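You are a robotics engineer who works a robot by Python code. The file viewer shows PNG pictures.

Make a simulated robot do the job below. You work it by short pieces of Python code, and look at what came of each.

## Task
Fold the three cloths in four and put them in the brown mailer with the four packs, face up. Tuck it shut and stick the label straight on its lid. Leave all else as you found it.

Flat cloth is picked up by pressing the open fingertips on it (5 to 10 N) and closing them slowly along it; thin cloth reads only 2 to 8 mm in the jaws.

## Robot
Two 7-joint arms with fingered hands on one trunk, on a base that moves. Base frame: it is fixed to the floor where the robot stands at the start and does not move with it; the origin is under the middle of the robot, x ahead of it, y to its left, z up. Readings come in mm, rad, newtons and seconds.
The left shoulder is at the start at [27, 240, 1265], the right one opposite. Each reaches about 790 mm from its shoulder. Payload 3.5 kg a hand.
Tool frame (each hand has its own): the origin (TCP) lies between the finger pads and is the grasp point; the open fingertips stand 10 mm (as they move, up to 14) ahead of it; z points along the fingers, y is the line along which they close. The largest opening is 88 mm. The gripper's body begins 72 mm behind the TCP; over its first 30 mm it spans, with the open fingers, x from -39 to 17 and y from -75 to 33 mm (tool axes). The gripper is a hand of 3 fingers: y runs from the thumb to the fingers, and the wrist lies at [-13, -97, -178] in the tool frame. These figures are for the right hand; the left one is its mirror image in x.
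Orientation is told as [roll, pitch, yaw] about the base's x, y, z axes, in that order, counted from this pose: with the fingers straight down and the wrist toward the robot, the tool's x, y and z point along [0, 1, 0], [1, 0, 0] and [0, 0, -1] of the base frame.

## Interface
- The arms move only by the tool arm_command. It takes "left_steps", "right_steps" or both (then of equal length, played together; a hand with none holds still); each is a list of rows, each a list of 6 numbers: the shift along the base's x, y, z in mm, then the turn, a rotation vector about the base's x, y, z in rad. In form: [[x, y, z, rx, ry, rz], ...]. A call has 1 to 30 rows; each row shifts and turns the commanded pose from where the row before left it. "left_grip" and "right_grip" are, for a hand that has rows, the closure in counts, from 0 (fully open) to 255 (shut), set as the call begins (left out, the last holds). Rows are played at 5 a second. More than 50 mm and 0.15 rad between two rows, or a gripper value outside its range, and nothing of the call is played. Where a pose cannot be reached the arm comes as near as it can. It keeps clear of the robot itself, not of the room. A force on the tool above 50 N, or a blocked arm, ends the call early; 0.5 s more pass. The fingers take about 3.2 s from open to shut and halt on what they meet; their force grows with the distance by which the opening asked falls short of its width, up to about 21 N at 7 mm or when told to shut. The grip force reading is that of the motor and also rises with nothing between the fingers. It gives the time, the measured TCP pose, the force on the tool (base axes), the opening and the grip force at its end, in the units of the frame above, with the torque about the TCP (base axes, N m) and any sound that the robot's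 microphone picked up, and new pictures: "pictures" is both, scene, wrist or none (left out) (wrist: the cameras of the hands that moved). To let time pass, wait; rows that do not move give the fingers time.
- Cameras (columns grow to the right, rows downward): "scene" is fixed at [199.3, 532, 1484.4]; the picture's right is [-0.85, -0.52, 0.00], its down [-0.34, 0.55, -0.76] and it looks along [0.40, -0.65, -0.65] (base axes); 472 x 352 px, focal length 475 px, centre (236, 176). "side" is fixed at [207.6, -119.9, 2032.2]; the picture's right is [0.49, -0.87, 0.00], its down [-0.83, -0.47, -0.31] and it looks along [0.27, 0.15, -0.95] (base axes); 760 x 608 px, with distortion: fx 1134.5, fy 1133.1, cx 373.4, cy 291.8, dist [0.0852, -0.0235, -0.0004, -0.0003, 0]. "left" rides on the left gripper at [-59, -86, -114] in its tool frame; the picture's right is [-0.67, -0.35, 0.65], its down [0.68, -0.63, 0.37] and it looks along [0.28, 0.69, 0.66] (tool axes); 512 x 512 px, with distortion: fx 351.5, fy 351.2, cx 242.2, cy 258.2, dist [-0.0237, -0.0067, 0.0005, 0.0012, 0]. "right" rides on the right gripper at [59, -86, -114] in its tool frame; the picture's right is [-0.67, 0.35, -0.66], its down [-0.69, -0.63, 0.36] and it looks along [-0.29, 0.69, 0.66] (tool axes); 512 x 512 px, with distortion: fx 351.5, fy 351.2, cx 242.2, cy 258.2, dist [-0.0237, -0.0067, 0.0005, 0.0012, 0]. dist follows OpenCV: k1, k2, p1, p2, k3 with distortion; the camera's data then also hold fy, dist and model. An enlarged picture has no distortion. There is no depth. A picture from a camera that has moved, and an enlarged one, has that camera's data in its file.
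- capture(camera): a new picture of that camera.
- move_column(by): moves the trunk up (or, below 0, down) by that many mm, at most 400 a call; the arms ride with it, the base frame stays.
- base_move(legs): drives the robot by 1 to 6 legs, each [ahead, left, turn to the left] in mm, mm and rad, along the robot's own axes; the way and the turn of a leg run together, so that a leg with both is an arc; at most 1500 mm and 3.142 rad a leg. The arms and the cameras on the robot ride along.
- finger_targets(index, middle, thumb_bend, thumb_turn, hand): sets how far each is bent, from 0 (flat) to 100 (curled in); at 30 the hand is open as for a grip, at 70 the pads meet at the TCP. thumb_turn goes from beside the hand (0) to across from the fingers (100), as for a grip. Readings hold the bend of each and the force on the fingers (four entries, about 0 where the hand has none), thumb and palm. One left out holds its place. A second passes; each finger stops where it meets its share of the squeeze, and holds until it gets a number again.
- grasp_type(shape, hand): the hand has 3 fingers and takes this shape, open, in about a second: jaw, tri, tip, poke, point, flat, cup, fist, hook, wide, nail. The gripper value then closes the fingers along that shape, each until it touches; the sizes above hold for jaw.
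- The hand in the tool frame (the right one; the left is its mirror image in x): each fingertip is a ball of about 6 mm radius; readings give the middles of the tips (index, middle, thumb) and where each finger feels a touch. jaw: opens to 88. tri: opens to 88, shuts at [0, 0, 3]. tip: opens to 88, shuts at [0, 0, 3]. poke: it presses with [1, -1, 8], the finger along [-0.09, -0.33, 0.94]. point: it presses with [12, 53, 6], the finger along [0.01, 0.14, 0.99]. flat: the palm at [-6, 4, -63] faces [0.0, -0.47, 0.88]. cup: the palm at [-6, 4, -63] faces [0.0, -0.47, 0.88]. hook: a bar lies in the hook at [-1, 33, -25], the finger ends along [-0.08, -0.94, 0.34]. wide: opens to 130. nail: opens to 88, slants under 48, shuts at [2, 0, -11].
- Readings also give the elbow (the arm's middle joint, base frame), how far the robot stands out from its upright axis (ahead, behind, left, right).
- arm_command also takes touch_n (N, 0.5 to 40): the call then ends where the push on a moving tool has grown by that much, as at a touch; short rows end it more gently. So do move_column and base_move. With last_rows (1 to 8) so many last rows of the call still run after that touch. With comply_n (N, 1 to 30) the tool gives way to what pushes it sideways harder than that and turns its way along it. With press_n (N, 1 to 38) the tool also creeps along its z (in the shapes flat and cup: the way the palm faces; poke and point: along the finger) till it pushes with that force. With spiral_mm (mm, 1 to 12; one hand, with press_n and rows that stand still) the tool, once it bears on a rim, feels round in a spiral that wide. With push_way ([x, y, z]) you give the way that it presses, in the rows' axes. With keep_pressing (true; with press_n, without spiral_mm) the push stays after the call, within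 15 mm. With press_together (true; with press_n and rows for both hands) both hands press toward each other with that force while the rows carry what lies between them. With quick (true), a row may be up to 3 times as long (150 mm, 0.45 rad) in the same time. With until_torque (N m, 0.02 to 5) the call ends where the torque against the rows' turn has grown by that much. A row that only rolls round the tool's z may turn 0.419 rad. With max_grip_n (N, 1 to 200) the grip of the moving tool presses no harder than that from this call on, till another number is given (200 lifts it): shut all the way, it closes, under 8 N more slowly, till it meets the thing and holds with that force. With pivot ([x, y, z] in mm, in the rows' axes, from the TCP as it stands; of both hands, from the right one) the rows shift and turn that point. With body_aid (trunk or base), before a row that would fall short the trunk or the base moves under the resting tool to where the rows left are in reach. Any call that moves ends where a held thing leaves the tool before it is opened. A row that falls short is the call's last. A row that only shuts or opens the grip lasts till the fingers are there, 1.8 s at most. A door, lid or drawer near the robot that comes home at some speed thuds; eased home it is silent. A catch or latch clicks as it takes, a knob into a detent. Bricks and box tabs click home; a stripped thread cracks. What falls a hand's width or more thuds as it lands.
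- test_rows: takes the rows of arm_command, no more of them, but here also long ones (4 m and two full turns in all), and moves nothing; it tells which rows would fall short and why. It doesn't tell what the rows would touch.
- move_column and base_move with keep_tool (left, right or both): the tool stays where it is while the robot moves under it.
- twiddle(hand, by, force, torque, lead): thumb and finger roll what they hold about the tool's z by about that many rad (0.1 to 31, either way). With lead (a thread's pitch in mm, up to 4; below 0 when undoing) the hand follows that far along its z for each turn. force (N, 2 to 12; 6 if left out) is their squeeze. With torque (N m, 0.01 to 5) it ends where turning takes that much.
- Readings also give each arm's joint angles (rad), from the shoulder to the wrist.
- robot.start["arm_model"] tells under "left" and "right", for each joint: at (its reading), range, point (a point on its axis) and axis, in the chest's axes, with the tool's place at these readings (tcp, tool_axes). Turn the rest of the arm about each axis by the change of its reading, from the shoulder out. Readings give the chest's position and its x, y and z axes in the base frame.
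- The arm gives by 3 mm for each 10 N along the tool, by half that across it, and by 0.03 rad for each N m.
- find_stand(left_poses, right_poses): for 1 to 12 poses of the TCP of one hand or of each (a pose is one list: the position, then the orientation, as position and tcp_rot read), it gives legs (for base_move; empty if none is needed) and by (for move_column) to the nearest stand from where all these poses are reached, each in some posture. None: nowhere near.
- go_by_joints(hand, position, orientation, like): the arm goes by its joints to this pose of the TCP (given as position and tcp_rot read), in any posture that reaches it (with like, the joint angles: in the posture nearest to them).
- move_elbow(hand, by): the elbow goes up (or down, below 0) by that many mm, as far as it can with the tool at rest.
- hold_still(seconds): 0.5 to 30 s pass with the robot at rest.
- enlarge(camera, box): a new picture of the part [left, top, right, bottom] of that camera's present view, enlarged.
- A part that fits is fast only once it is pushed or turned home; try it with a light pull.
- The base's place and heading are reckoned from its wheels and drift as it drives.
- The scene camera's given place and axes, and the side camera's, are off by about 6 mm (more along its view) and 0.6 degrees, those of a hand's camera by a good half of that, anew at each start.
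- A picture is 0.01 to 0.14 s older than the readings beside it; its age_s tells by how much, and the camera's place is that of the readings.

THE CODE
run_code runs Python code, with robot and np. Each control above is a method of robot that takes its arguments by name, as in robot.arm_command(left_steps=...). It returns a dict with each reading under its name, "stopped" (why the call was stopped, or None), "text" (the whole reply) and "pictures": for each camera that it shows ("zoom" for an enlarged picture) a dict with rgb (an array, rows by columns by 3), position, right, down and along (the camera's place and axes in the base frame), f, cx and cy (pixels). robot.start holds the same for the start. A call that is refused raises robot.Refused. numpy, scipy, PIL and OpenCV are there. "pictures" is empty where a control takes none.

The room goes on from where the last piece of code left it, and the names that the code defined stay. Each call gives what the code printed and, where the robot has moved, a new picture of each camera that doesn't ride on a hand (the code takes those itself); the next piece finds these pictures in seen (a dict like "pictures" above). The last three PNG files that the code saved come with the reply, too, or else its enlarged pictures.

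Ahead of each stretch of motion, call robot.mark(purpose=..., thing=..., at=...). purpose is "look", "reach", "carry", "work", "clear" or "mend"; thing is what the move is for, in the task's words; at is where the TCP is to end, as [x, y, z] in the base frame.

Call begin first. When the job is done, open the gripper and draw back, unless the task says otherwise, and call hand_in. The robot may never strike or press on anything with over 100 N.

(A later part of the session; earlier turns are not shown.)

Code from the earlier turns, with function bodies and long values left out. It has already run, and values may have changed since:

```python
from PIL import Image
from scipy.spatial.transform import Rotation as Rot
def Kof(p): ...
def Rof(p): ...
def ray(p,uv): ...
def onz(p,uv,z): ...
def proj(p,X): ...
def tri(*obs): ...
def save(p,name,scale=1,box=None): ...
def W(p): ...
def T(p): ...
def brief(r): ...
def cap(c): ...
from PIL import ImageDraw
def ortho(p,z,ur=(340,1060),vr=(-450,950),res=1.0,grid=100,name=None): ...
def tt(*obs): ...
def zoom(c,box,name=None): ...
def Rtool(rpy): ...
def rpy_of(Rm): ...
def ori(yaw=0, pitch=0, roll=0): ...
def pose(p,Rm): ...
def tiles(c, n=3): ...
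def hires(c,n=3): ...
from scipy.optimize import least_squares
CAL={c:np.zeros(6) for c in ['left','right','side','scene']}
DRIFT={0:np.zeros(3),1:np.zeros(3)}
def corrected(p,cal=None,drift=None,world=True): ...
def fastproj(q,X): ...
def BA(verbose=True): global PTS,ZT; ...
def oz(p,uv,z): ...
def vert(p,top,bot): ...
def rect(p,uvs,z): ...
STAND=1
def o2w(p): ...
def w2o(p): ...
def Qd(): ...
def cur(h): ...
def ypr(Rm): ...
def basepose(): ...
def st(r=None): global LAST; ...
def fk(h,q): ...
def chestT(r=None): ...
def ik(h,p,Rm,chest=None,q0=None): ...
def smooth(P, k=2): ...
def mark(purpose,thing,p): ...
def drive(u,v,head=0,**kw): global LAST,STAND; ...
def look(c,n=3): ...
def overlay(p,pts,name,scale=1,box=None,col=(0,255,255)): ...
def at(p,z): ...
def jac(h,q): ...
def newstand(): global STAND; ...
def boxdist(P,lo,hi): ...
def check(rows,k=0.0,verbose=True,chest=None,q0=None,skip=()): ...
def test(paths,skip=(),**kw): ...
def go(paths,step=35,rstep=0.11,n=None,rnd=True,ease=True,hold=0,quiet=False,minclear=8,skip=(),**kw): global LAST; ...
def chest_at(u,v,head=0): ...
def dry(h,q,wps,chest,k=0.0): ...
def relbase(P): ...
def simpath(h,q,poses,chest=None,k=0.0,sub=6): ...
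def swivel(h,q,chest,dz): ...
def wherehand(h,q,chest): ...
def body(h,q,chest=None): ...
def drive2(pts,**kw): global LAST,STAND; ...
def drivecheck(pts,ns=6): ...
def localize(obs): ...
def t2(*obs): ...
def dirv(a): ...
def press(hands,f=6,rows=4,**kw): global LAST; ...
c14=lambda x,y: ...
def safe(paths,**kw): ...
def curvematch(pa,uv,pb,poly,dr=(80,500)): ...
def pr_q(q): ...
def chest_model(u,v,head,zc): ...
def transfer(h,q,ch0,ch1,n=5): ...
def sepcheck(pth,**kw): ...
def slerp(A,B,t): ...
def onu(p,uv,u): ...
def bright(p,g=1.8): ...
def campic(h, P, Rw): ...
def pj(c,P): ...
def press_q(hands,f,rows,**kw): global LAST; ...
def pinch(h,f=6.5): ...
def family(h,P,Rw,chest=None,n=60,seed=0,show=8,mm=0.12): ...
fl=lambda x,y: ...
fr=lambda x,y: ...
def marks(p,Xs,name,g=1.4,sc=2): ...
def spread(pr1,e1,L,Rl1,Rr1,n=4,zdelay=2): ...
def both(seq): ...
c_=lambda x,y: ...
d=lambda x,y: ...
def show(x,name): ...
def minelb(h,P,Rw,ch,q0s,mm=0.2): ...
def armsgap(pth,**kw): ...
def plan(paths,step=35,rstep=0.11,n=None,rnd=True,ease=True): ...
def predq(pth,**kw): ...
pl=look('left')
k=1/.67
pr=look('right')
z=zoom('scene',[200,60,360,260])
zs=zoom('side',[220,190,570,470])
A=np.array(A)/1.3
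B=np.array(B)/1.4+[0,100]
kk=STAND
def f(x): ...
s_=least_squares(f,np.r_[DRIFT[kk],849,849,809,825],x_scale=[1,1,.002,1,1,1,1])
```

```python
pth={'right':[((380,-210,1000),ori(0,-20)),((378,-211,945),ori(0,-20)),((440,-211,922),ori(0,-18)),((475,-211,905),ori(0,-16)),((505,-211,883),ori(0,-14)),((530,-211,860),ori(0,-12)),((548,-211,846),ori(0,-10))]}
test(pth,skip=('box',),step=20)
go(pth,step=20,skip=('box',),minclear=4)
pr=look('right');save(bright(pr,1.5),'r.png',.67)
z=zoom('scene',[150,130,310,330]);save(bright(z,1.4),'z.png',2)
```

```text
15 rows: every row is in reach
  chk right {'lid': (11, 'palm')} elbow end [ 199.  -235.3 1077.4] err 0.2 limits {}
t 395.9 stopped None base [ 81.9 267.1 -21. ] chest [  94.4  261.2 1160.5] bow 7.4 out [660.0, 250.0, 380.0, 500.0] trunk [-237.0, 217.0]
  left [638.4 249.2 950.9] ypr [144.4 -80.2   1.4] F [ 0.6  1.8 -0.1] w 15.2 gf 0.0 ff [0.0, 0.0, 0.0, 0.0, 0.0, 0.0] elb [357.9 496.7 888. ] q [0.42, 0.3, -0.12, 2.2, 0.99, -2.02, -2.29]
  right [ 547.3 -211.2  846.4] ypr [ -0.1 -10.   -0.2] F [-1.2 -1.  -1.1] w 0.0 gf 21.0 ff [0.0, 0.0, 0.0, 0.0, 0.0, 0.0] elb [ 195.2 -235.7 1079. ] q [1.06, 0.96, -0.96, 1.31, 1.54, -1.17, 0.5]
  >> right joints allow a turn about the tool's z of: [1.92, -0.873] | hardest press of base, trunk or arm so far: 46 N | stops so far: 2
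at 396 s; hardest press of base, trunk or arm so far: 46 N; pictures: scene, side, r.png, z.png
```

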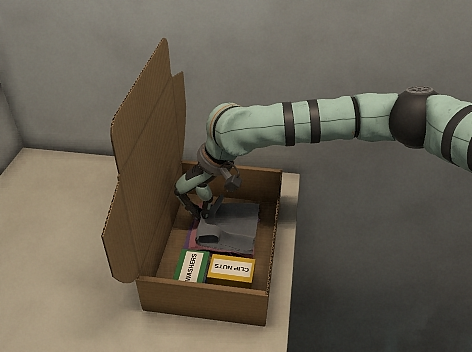

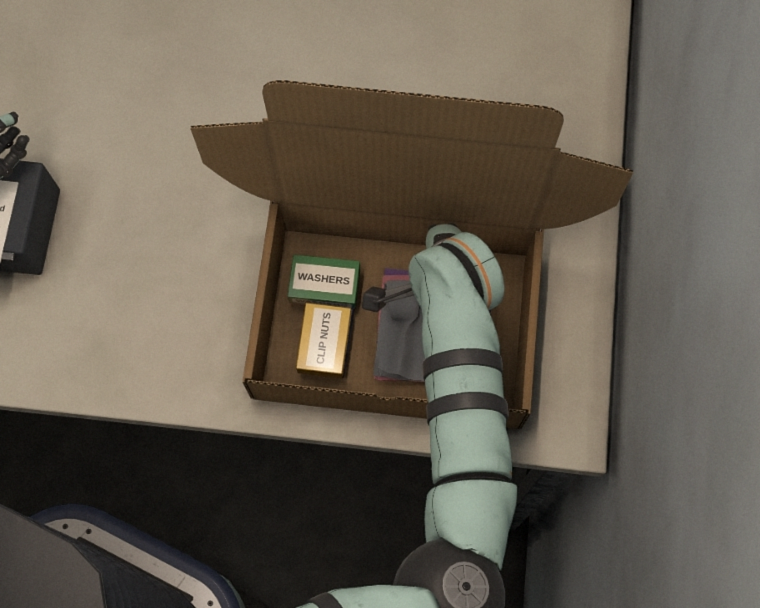

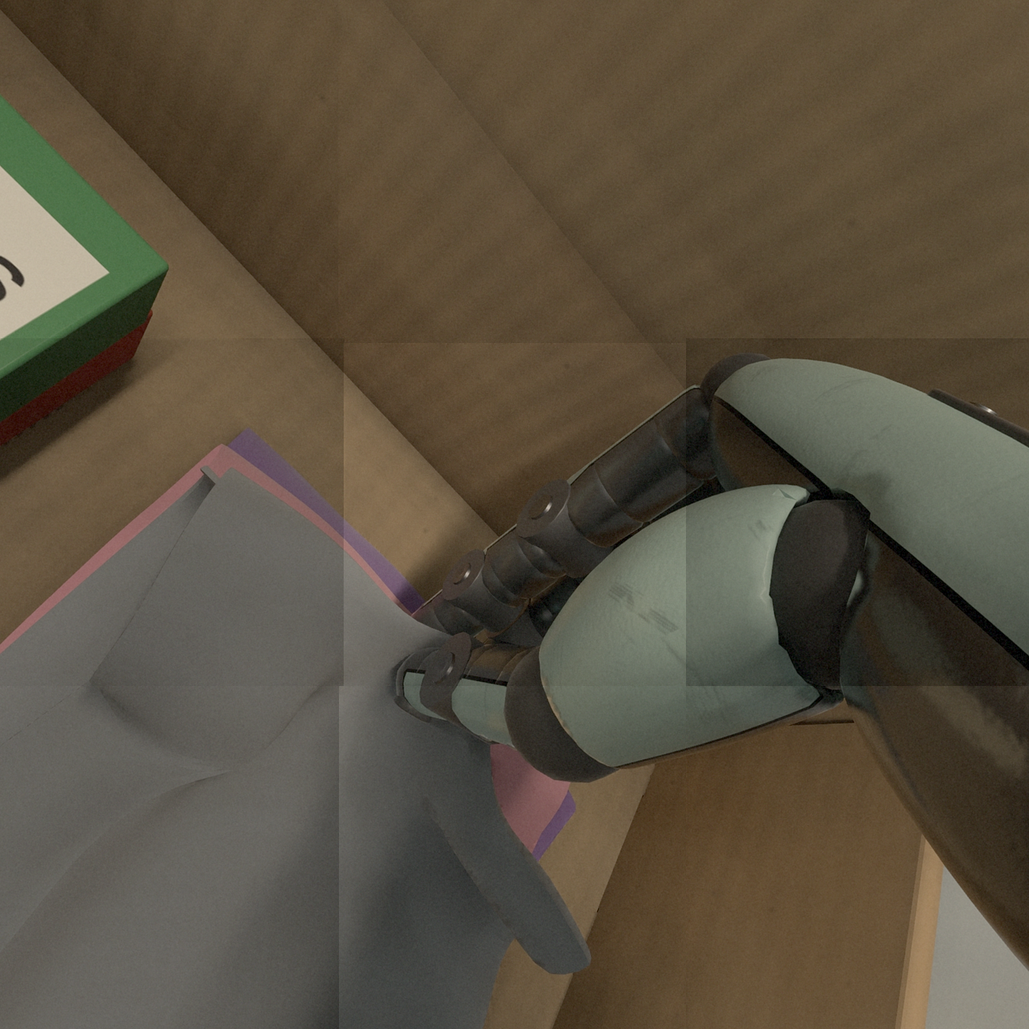

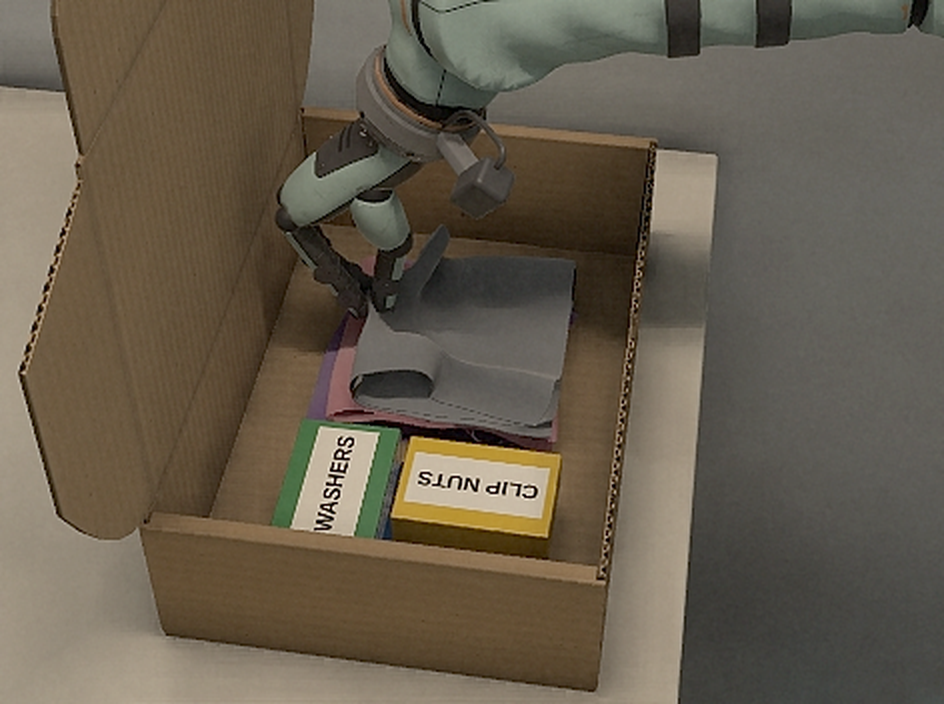

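```python
mark('clear','grey cloth',(500,-100,990))
go({'right':[((546,-211,848),ori(0,-7))]},n=1,hold=7,right_grip=120,skip=('box',),minclear=4)
go({'right':[((541,-211,880),ori(0,-7)),((520,-200,935),ori(0,-5))]},step=25,skip=('box',),minclear=4)
pr=look('right');save(bright(pr,1.5),'r.png',.67)
z=zoom('scene',[150,130,310,330]);save(bright(z,1.4),'z.png',2)
```

```text
t 397.6 stopped None base [ 81.9 267.1 -21. ] chest [  94.2  261.3 1160.5] bow 7.4 out [670.0, 250.0, 380.0, 510.0] trunk [-237.0, 217.0]
  left [638.4 249.2 950.9] ypr [144.4 -80.2   1.4] F [ 0.1  1.6 -0.1] w 15.2 gf 0.1 ff [0.0, 0.1, 0.0, 0.0, 0.1, 0.1] elb [357.9 496.7 888. ] q [0.42, 0.3, -0.12, 2.2, 0.99, -2.02, -2.29]
  right [ 546.3 -211.3  848.5] ypr [-0.1 -6.9  0.3] F [ 0.4 -0.3 -0.8] w 46.5 gf 0.1 ff [0.0, 0.1, 0.0, 0.1, 0.0, 0.0] elb [ 184.3 -240.9 1077. ] q [1.02, 0.98, -0.94, 1.36, 1.5, -1.11, 0.5]
  >> right joints allow a turn about the tool's z of: [2.094, -1.047] | hardest press of base, trunk or arm so far: 46 N | stops so far: 2
t 399.0 stopped None base [ 81.9 267.1 -21. ] chest [  94.   261.4 1160.5] bow 7.4 out [640.0, 250.0, 380.0, 540.0] trunk [-237.0, 217.0]
  left [638.4 249.2 950.9] ypr [144.3 -80.2   1.4] F [-0.   1.7 -0.1] w 15.2 gf 0.1 ff [0.1, 0.0, 0.1, 0.1, 0.0, 0.0] elb [357.9 496.7 888. ] q [0.42, 0.3, -0.12, 2.2, 0.99, -2.02, -2.29]
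  right [ 520.1 -199.2  935.2] ypr [ 0.2 -5.  -0.1] F [ 0.6 -0.6 -1.6] w 46.5 gf 0.1 ff [0.1, 0.0, 0.1, 0.0, 0.0, 0.0] elb [ 153.9 -263.9 1123. ] q [1.08, 1.17, -0.89, 1.64, 1.6, -1.24, 0.67]
  >> right joints allow a turn about the tool's z of: [1.745, -1.571] | hardest press of base, trunk or arm so far: 46 N | stops so far: 2
at 399 s; hardest press of base, trunk or arm so far: 46 N; pictures: scene, side, r.png, z.png
```

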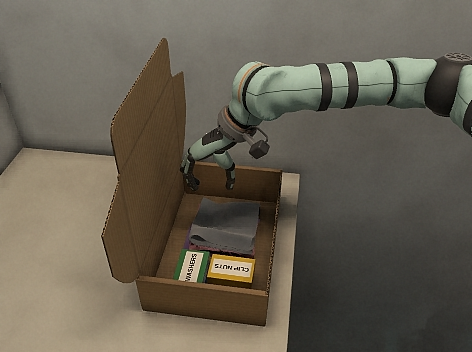

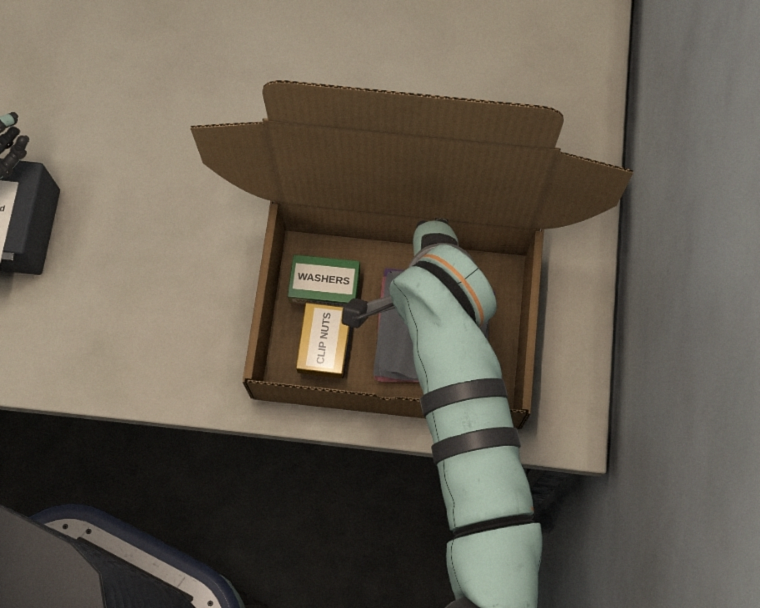

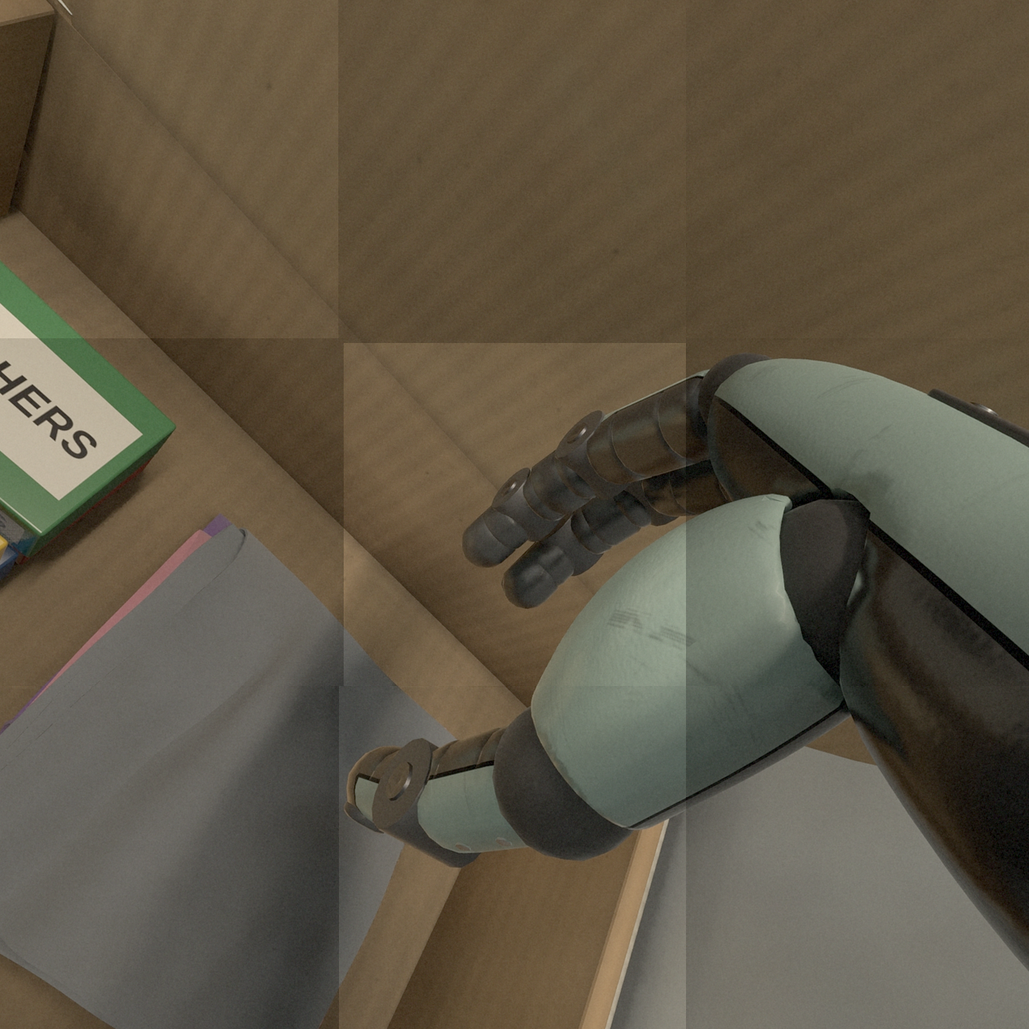

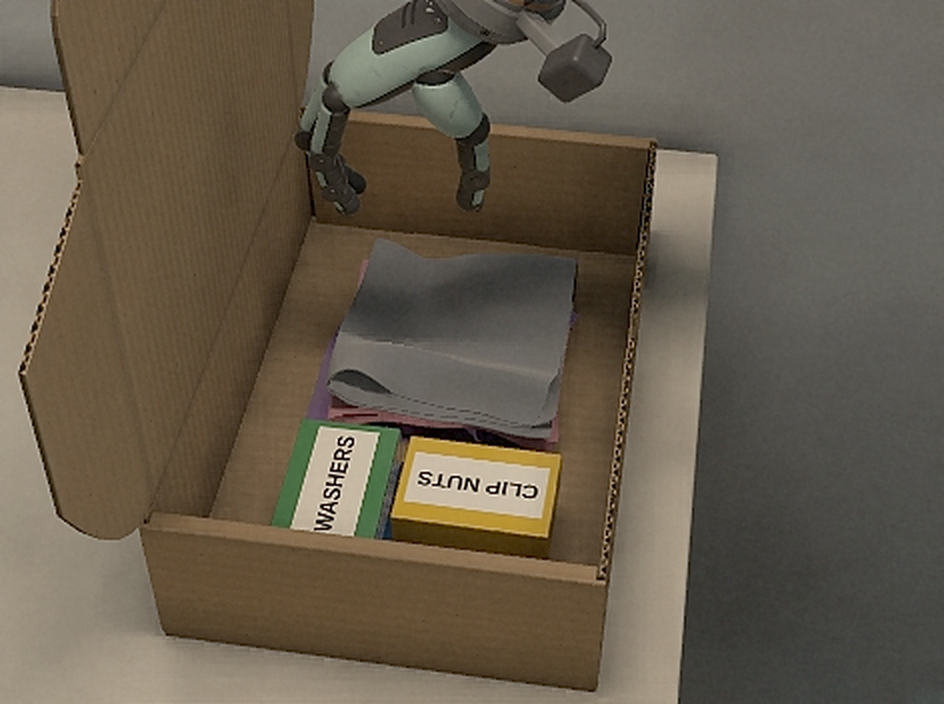

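```python
z=zoom('scene',[180,190,270,270]);save(bright(z,1.6),'z.png',2)
Z1=zoom('side',[170,60,430,270]);Z1['cam']='side';Z1['stand']=STAND;save(bright(Z1,1.5),'z1.png',1.3)
Z2=zoom('scene',[80,20,320,340]);Z2['cam']='scene';Z2['stand']=STAND;save(bright(Z2,1.5),'z2.png',3);print(Z1['rgb'].shape,Z2['rgb'].shape)
```

```text
(607, 760, 3) (352, 472, 3)
at 399 s; hardest press of base, trunk or arm so far: 46 N; pictures: z.png, z1.png, z2.png
```

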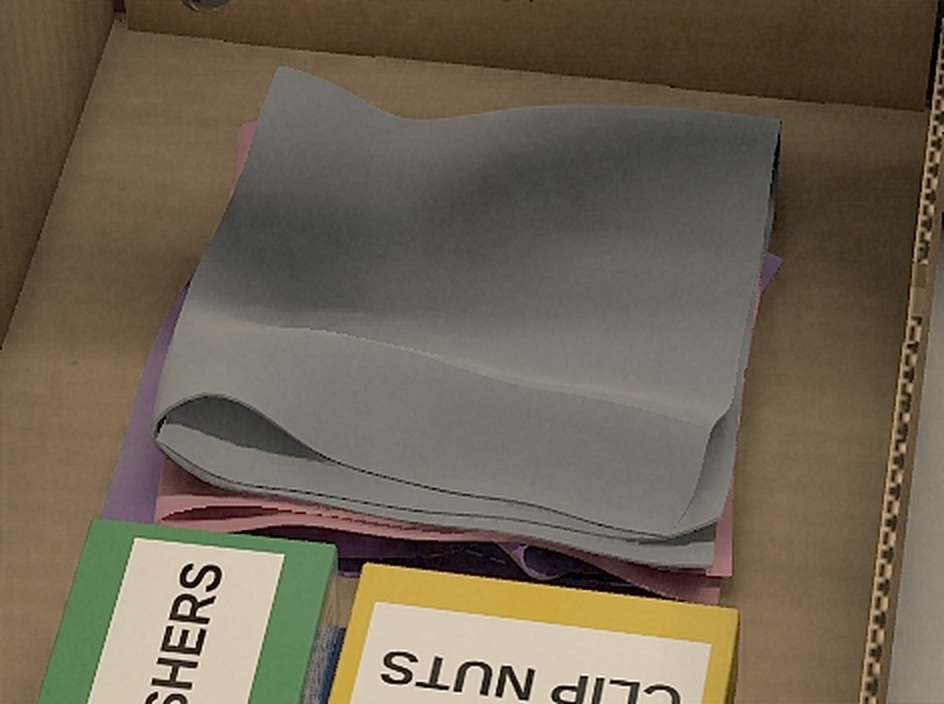

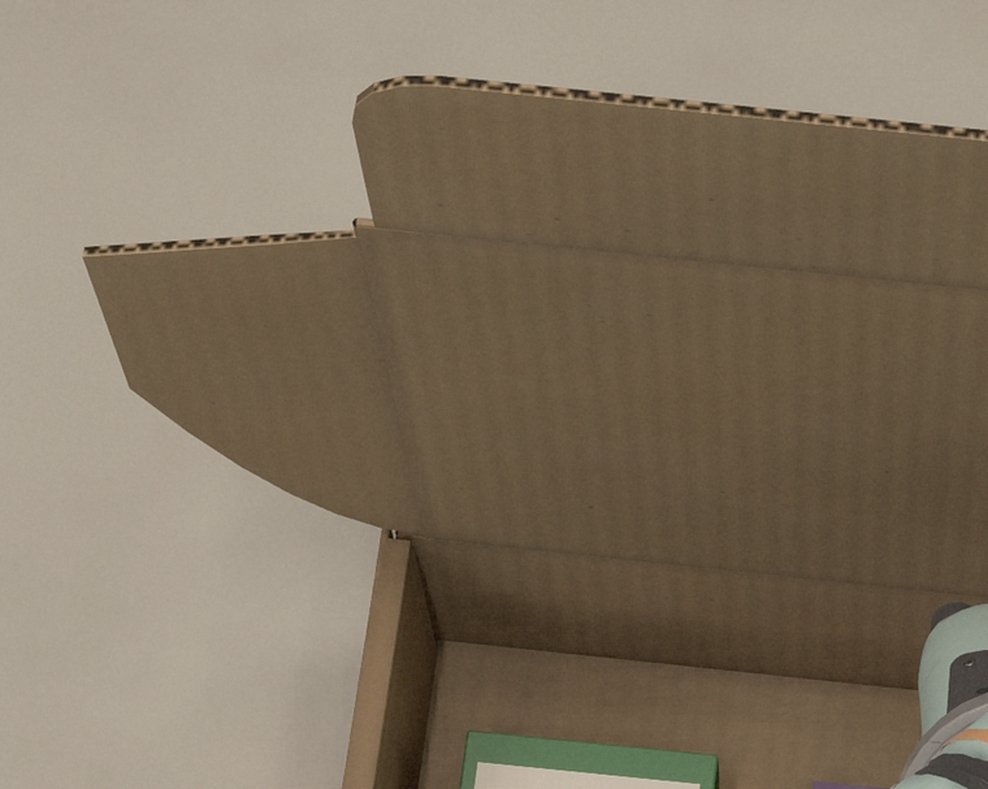

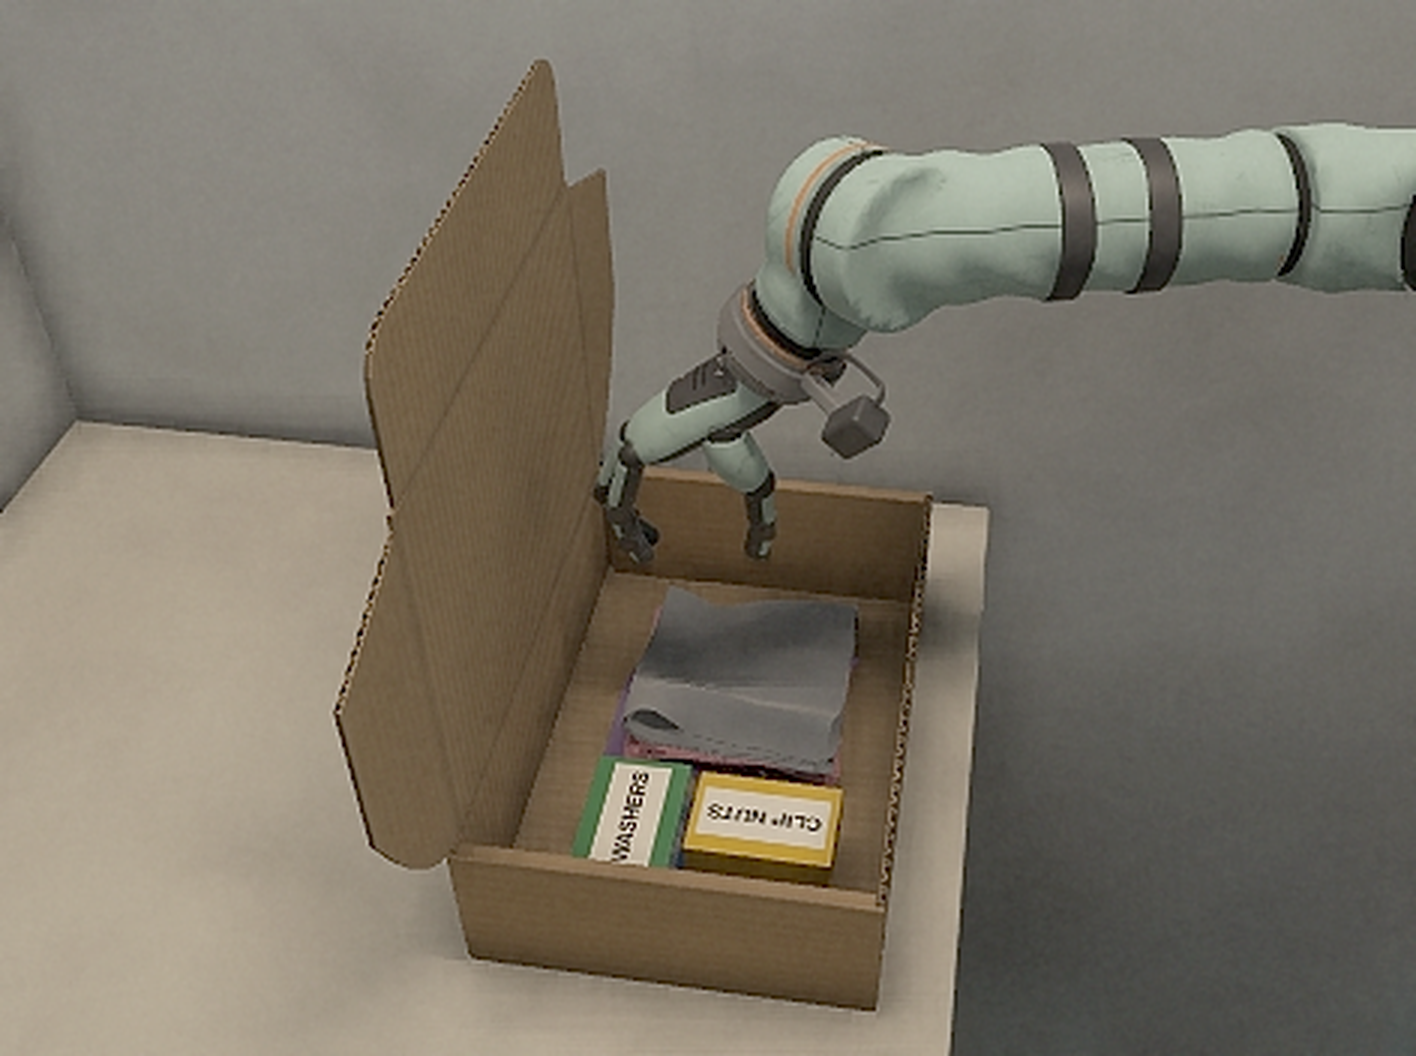

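```python
Z3=zoom('side',[420,80,660,272]);Z3['cam']='side';Z3['stand']=STAND;save(bright(Z3,1.5),'z1.png',1.3)
for nm,a,b in [('tuckcreaseL',(373,228),(393,513)),('wingL top tip',(85,256),(338,712)),('wingL low tip',(130,388),(372,845)),('wingL top root',(356,237),(390,532)),('hingeL',(412,537),(460,835))]:
    print(nm,t2((Z1,np.array(a)/1.3),(Z2,np.array(b)/3)))
ortho(corrected(bright(Z1,1.5)),887.5,ur=(560,680),vr=(-100,20),res=.15,grid=10,name='o.png');
```

```text
[ 610.   -38.1 1085.8] [0.3, 0.3]
tuckcreaseL [ 610.   -38.1 1085.8]
[ 611.2   39.1 1053.9] [0.3, 0.3]
wingL top tip [ 611.2   39.1 1053.9]
[611.4  39.6 975.2] [0.9, 0.9]
wingL low tip [611.4  39.6 975.2]
[ 610.4  -33.3 1079.8] [0.6, 0.6]
wingL top root [ 610.4  -33.3 1079.8]
[607.7 -30.9 893.5] [0.2, 0.2]
hingeL [607.7 -30.9 893.5]
at 399 s; hardest press of base, trunk or arm so far: 46 N; pictures: z1.png, o.png
```

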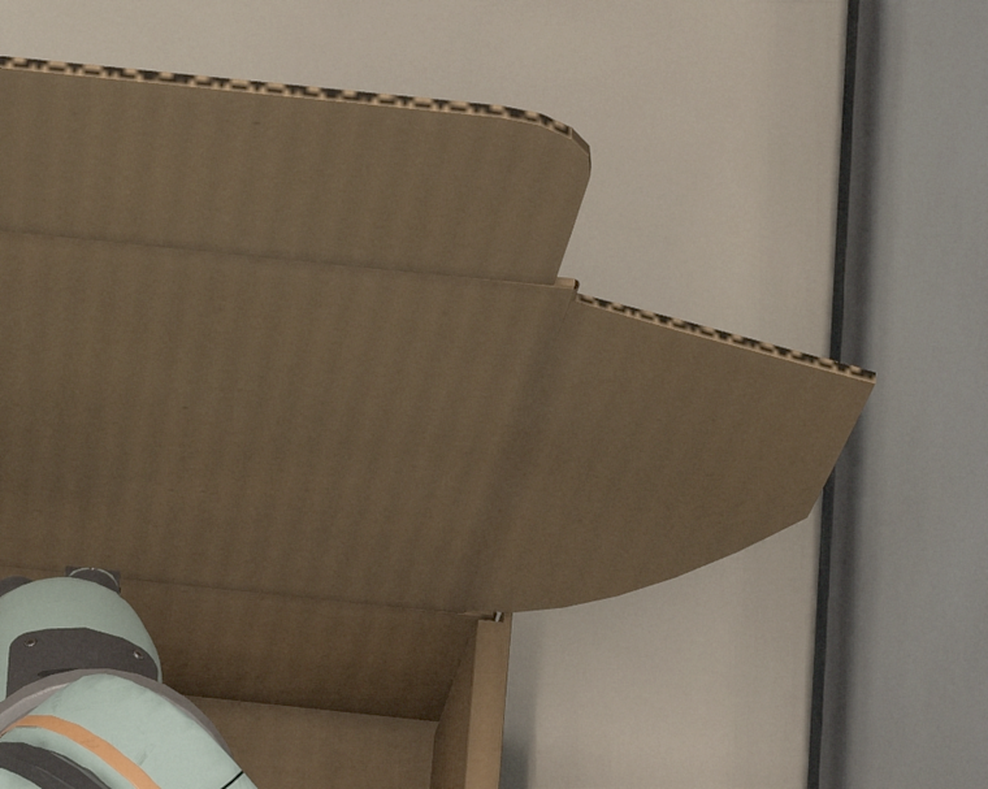

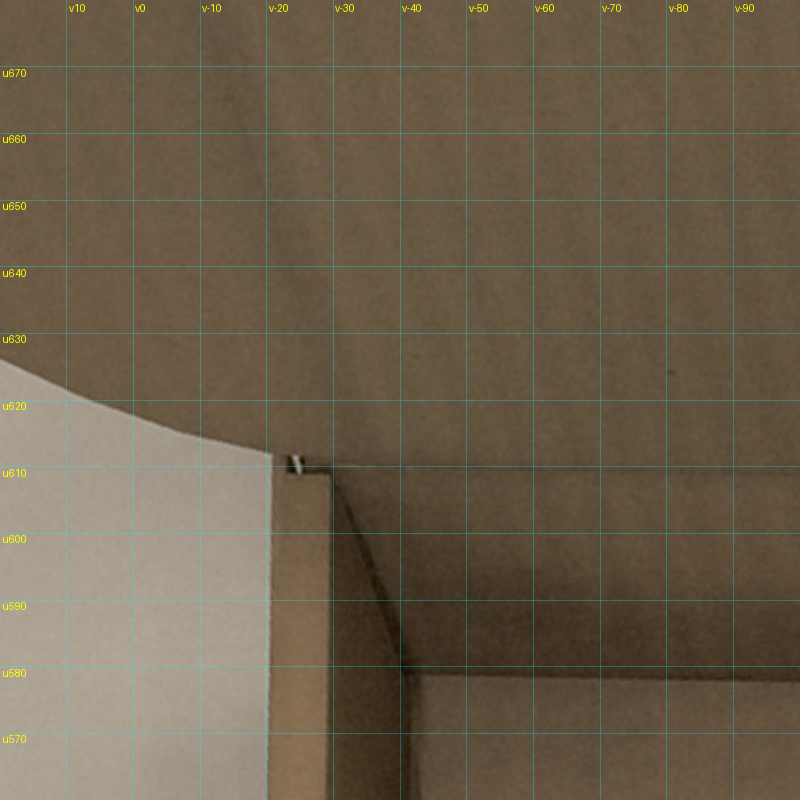

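```python
print('left wing outline');
for uv in [(388,528),(340,513),(290,492),(240,465),(185,430),(130,388),(85,256),(356,237),(373,228),(353,120),(358,102),(378,90),(405,84),(985,138)]: print(uv,np.round(onu(Z1,np.array(uv)/1.3,610.6),1))
for nm,a,b in [('tuckcreaseR',(556,284),(563,186)),('wingR top tip',(875,384),(603,172))]:
    print(nm,t2((Z3,np.array(a)/1.3),(Z2,np.array(b)/3)))
print('right');
for uv in [(556,284),(577,300),(875,384),(808,517),(665,580),(565,606),(513,611),(590,170),(500,116),(0,70),(495,600),(545,380)]: print(uv,np.round(onu(Z3,np.array(uv)/1.3,604.5),1))
for n in PTS:
    if n.startswith('box') or n in('wingL','wingR','lidL'): print(n,T(PTS[n]))
zs=zoom('side',[220,190,570,470]);zs['cam']='side';zs['stand']=STAND
ortho(corrected(bright(zs,1.6)),887.5,ur=(380,630),vr=(-335,-5),res=.3,grid=10,name='o.png');
```

```text
left wing outline
(388, 528) [610.6 -23.3 891.1]
(340, 513) [610.6 -10.1 899.3]
(290, 492) [610.6   3.  911.7]
(240, 465) [610.6  15.3 928.1]
(185, 430) [610.6  28.  949.5]
(130, 388) [610.6  39.6 974.8]
(85, 256) [ 610.6   39.  1054.5]
(356, 237) [ 610.6  -33.  1078.1]
(373, 228) [ 610.6  -37.9 1083.9]
(353, 120) [ 610.6  -38.6 1139.4]
(358, 102) [ 610.6  -40.7 1148.5]
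(378, 90) [ 610.6  -46.  1155.1]
(405, 84) [ 610.6  -52.7 1159. ]
(985, 138) [ 610.6 -186.8 1155.9]
[ 605.1 -303.7 1086.7] [0.4, 0.4]
tuckcreaseR [ 605.1 -303.7 1086.7]
[ 603.2 -381.4 1053.7] [0.7, 0.7]
wingR top tip [ 603.2 -381.4 1053.7]
right
(556, 284) [ 604.5 -303.6 1087.1]
(577, 300) [ 604.5 -309.3 1080. ]
(875, 384) [ 604.5 -382.2 1049.3]
(808, 517) [ 604.5 -382.1  970.2]
(665, 580) [ 604.5 -354.8  922.5]
(565, 606) [ 604.5 -332.5  899.3]
(513, 611) [ 604.5 -319.8  892.7]
(590, 170) [ 604.5 -303.  1142.6]
(500, 116) [ 604.5 -281.3 1163.2]
(0, 70) [ 604.5 -177.  1165.4]
(495, 600) [ 604.5 -314.3  899.3]
(545, 380) [ 604.5 -308.2 1036.5]
box_iBR [ 602.7 -310.3  808.5]
box_iBL [608.5 -33.  808.4]
box_bFL [408.6 -18.4 805.8]
box_bFR [ 402.4 -315.5  805.3]
box_tFR [ 402.4 -316.4  886.7]
box_tFL [407.  -17.9 886.8]
wingR [ 602.7 -380.6 1055.8]
wingL [ 611.3   39.3 1055.3]
lidL [ 609.8  -33.6 1088. ]
at 399 s; hardest press of base, trunk or arm so far: 46 N; pictures: o.png
```

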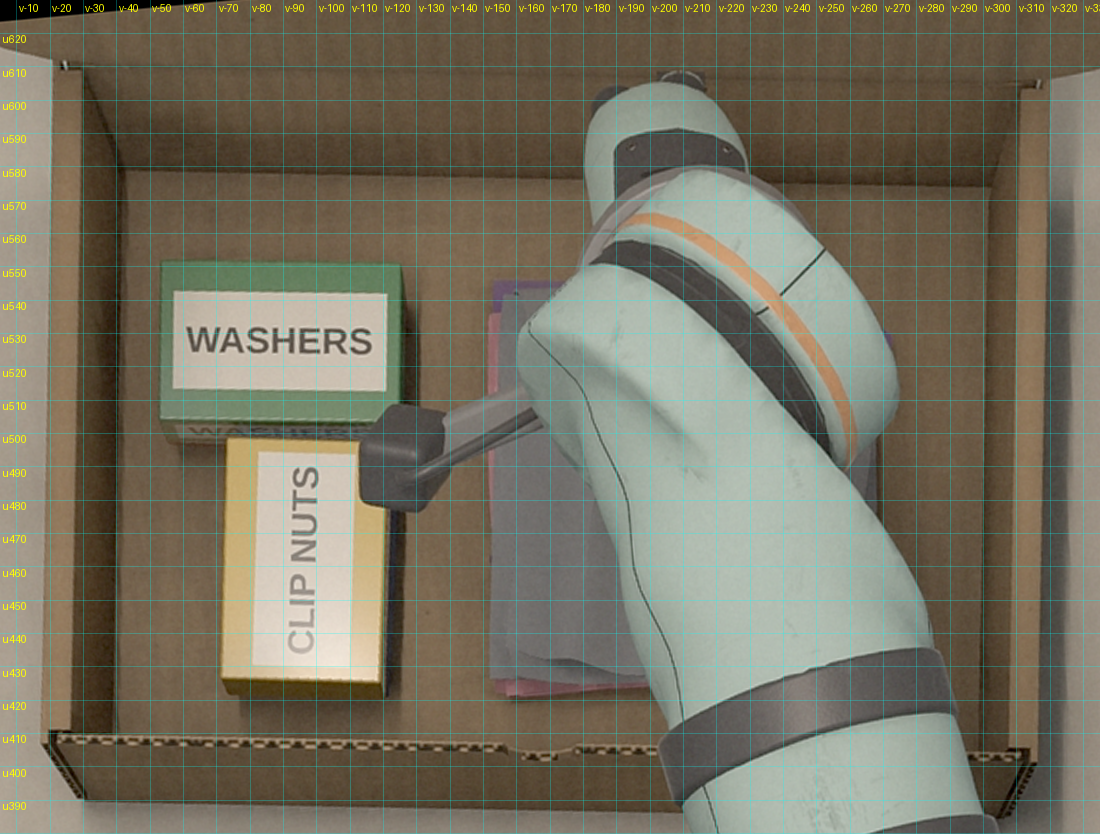

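```python
BO=np.array([607.0,-170.7,888.0]);BY=np.radians(-1.15)
def bx(a,b,c):  # a: toward +u from hinge, b: left, c: up
    return BO+Rot.from_euler('z',BY).apply([a,b,c])
def lidpt(th,s,b=0,n=0):  # th: tilt from upright toward robot (deg); s along the panel; n: inward normal
    t=np.radians(th);return bx(-s*np.sin(t)-n*np.cos(t),b,s*np.cos(t)-n*np.sin(t))
def wingpt(th,ph,s,w,side,off=0):  # side +1 left; off: outward normal offset
    p=np.radians(ph);return lidpt(th,s,side*(137.5+w*np.cos(p)+off*np.sin(p)),w*np.sin(p)-off*np.cos(p))
def tuckpt(th,ps,t,b=0,off=0):
    p=np.radians(ps);return lidpt(th,198.5+t*np.cos(p)+off*np.sin(p),b,t*np.sin(p)-off*np.cos(p))
WP=[(1,0),(3,10),(11,23),(24,36),(40,49),(61,61),(87,73),(166,73),(191,0)]
def lidlines(th,pl_,pr_,ps):
    L=[[lidpt(th,0,137.5),lidpt(th,198.5,137.5),lidpt(th,198.5,-137.5),lidpt(th,0,-137.5),lidpt(th,0,137.5)]]
    L+=[[wingpt(th,pl_,s,w,1) for s,w in WP],[wingpt(th,pr_,s,w,-1) for s,w in WP]]
    L+=[[tuckpt(th,ps,t,b) for t,b in [(0,133),(55,133),(70,125),(75,115),(75,-115),(70,-125),(55,-133),(0,-133)]]]
    L+=[[bx(0,140.3,0),bx(-200,140.3,0),bx(-200,-140.3,0),bx(0,-140.3,0)]]
    return L
def drawlid(p,ang,name,scale=1,g=1.5):
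    q=corrected(p);I=Image.fromarray(bright(p,g)['rgb']).convert('RGB');I=I.resize((int(I.width*scale),int(I.height*scale)),Image.LANCZOS);d=ImageDraw.Draw(I)
    for L in lidlines(*ang):
        L=np.array(L);t=np.linspace(0,len(L)-1,(len(L)-1)*6+1);L=np.array([np.interp(t,np.arange(len(L)),L[:,i]) for i in range(3)]).T
        X=np.array([W(x) for x in L]);Xc=(X-q['position'])@Rof(q).T;ok=(Xc[:,2]>20)&(np.hypot(Xc[:,0],Xc[:,1])<1.3*Xc[:,2])
        uv=(proj(q,X)+.5)*scale
        for i in range(len(uv)-1):
            if ok[i] and ok[i+1]: d.line([tuple(uv[i]),tuple(uv[i+1])],fill=(0,255,255),width=1)
    I.save(name)
def fix(c,box):
    z=zoom(c,box);z['cam']=c;z['stand']=STAND;return z
SB=[170,50,660,442];CB=[60,20,340,340]
drawlid(fix('side',SB),(-.5,0,0,0),'z1.png',1.3);drawlid(fix('scene',CB),(-.5,0,0,0),'z2.png',2.5)
RLW=ori(95,-80,0)
pth={'left':[((665,150,985),ori(115,-80)),((645,60,990),ori(97,-80)),((636,24,990),RLW)],'right':[((530,-215,985),ori(0,8)),((555,-235,1025),ori(0,22)),((569,-240,1032),ori(0,30))]}
test(pth,skip=('box',));armsgap(pth);Q_=predq(pth)
q=dry('left',Q_['left'],[(wingpt(0,ph,100,62,1,16),ori(95+ph*.12,-80)) for ph in (20,50,80,110,140)],chestT())
```

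```text
10 rows: every row is in reach
  chk left {'table': (34, 'upper'), 'disp': (51, 'upper'), 'wingL': (45, 'palm')} elbow end [476.9 405.1 995.7] err 0.0 limits {7: np.float64(0.02)}
  chk right {'lid': (47, 'palm')} elbow end [ 111.  -273.9 1110. ] err 0.3 limits {}
gap [373, 373, 373, 373, 373, 370, 356, 345, 320, 308]
  left {'disp': (48, 'upper'), 'lid': (47, 'cam'), 'wingL': (27, 'cam')} elbows [[468.0, 417.0, 980.0], [459.0, 410.0, 970.0], [450.0, 387.0, 969.0], [444.0, 357.0, 976.0], [441.0, 328.0, 991.0]] err 0.2 lim {7: np.float64(0.05)}
at 399 s; hardest press of base, trunk or arm so far: 46 N; pictures: scene, side, z1.png, z2.png
```

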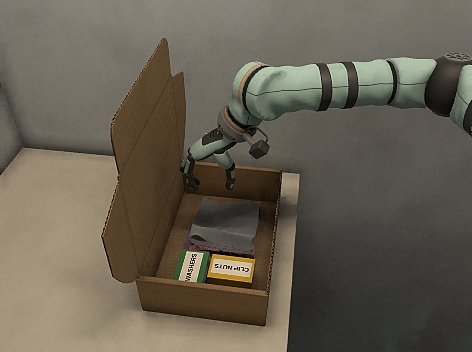

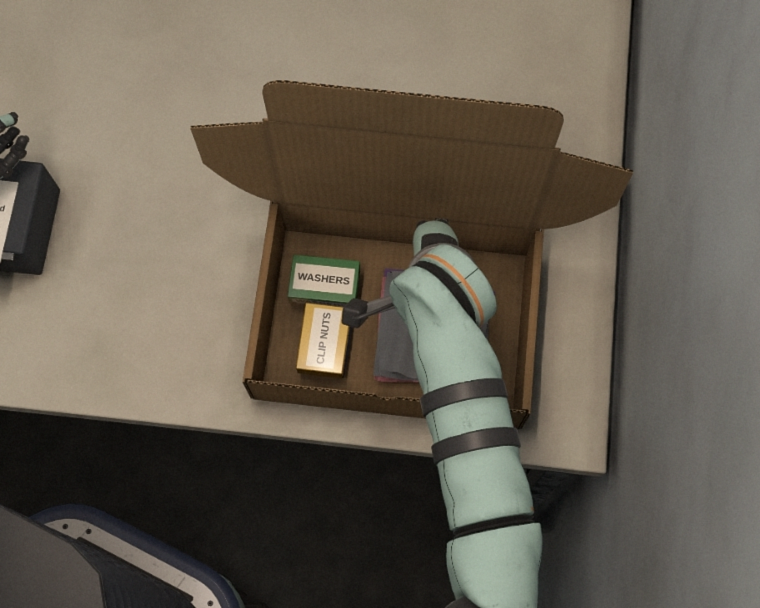

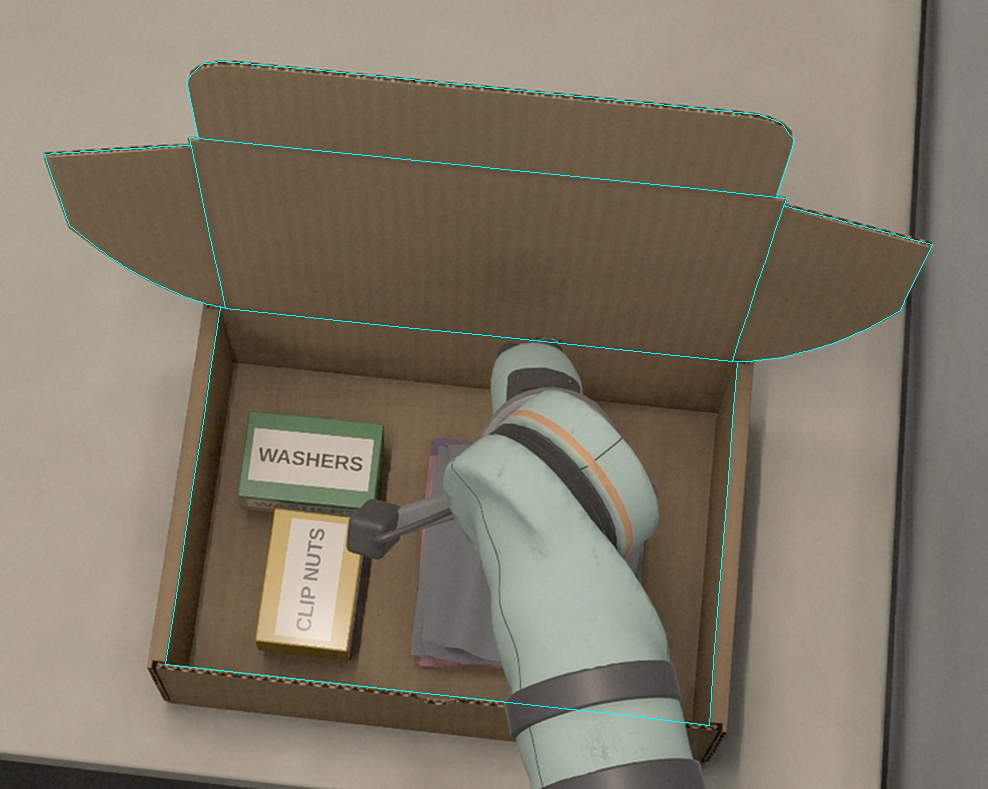

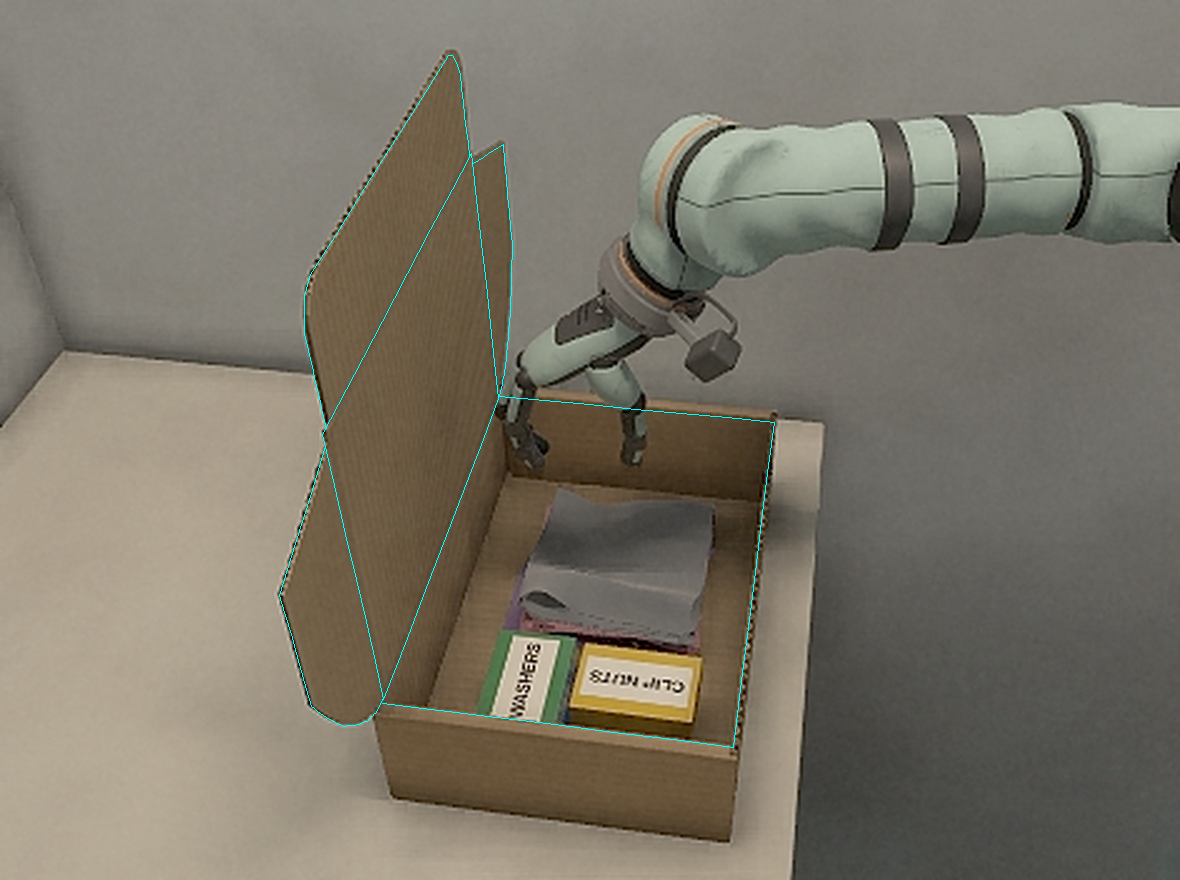

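```python
def spin(R,deg): return R@Rot.from_euler('z',np.radians(deg)).as_matrix()
for sp in [30,-30]:
    R_=spin(ori(95,-80),sp);print(sp,'y axis',np.round(T(R_[:,1]),2))
    pth={'left':[((665,150,985),spin(ori(115,-80),sp/2)),((646,60,990),R_),((637,24,990),R_)],'right':[((530,-215,985),ori(0,8)),((555,-235,1025),ori(0,22)),((569,-240,1032),ori(0,30))]}
    test(pth,skip=('box',));Q_=predq(pth);print(np.round(Q_['left'],2),np.round(Q_['right'],2))
    q=dry('left',Q_['left'],[(wingpt(0,ph,100,62,1,16),spin(ori(95+ph*.15,-80),sp)) for ph in (20,50,80,110,140)],chestT())
```

```text
30 y axis [ 0.5  0.2 -0.8]
13 rows: every row is in reach
  chk left {'table': (33, 'upper'), 'disp': (58, 'palm'), 'wingL': (45, 'palm')} elbow end [ 531.4  465.1 1112.3] err 0.3 limits {7: np.float64(0.04)}
  chk right {'lid': (46, 'palm')} elbow end [ 111.  -273.9 1110. ] err 0.3 limits {}
[ 1.3  0.7 -1.2  1.7  1.1 -0.9 -2.9] [ 0.9  1.2 -0.6  1.7  1.2 -0.6  0.5]
  left {'lid': (59, 'palm'), 'wingL': (46, 'palm')} elbows [[529.0, 470.0, 1104.0], [527.0, 448.0, 1094.0], [521.0, 409.0, 1087.0], [510.0, 367.0, 1085.0], [496.0, 330.0, 1088.0]] err 0.3 lim {7: np.float64(0.15)}
-30 y axis [-0.5  0.1 -0.8]
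11 rows: every row is in reach
  chk left {'table': (33, 'upper'), 'disp': (54, 'upper'), 'wingL': (44, 'palm')} elbow end [461.8 359.7 995.8] err 0.0 limits {}
  chk right {'lid': (47, 'palm')} elbow end [ 111.  -273.9 1110. ] err 0.3 limits {}
[ 1.   0.1 -0.1  1.2  1.7 -2.  -2.7] [ 0.9  1.2 -0.6  1.7  1.2 -0.6  0.5]
  left {'disp': (44, 'upper'), 'lid': (57, 'palm'), 'wingL': (11, 'cam')} elbows [[444.0, 373.0, 968.0], [424.0, 370.0, 950.0], [408.0, 353.0, 944.0], [399.0, 329.0, 949.0], [399.0, 307.0, 964.0]] err 0.2 lim {}
at 399 s; hardest press of base, trunk or arm so far: 46 N; pictures: scene, side
```

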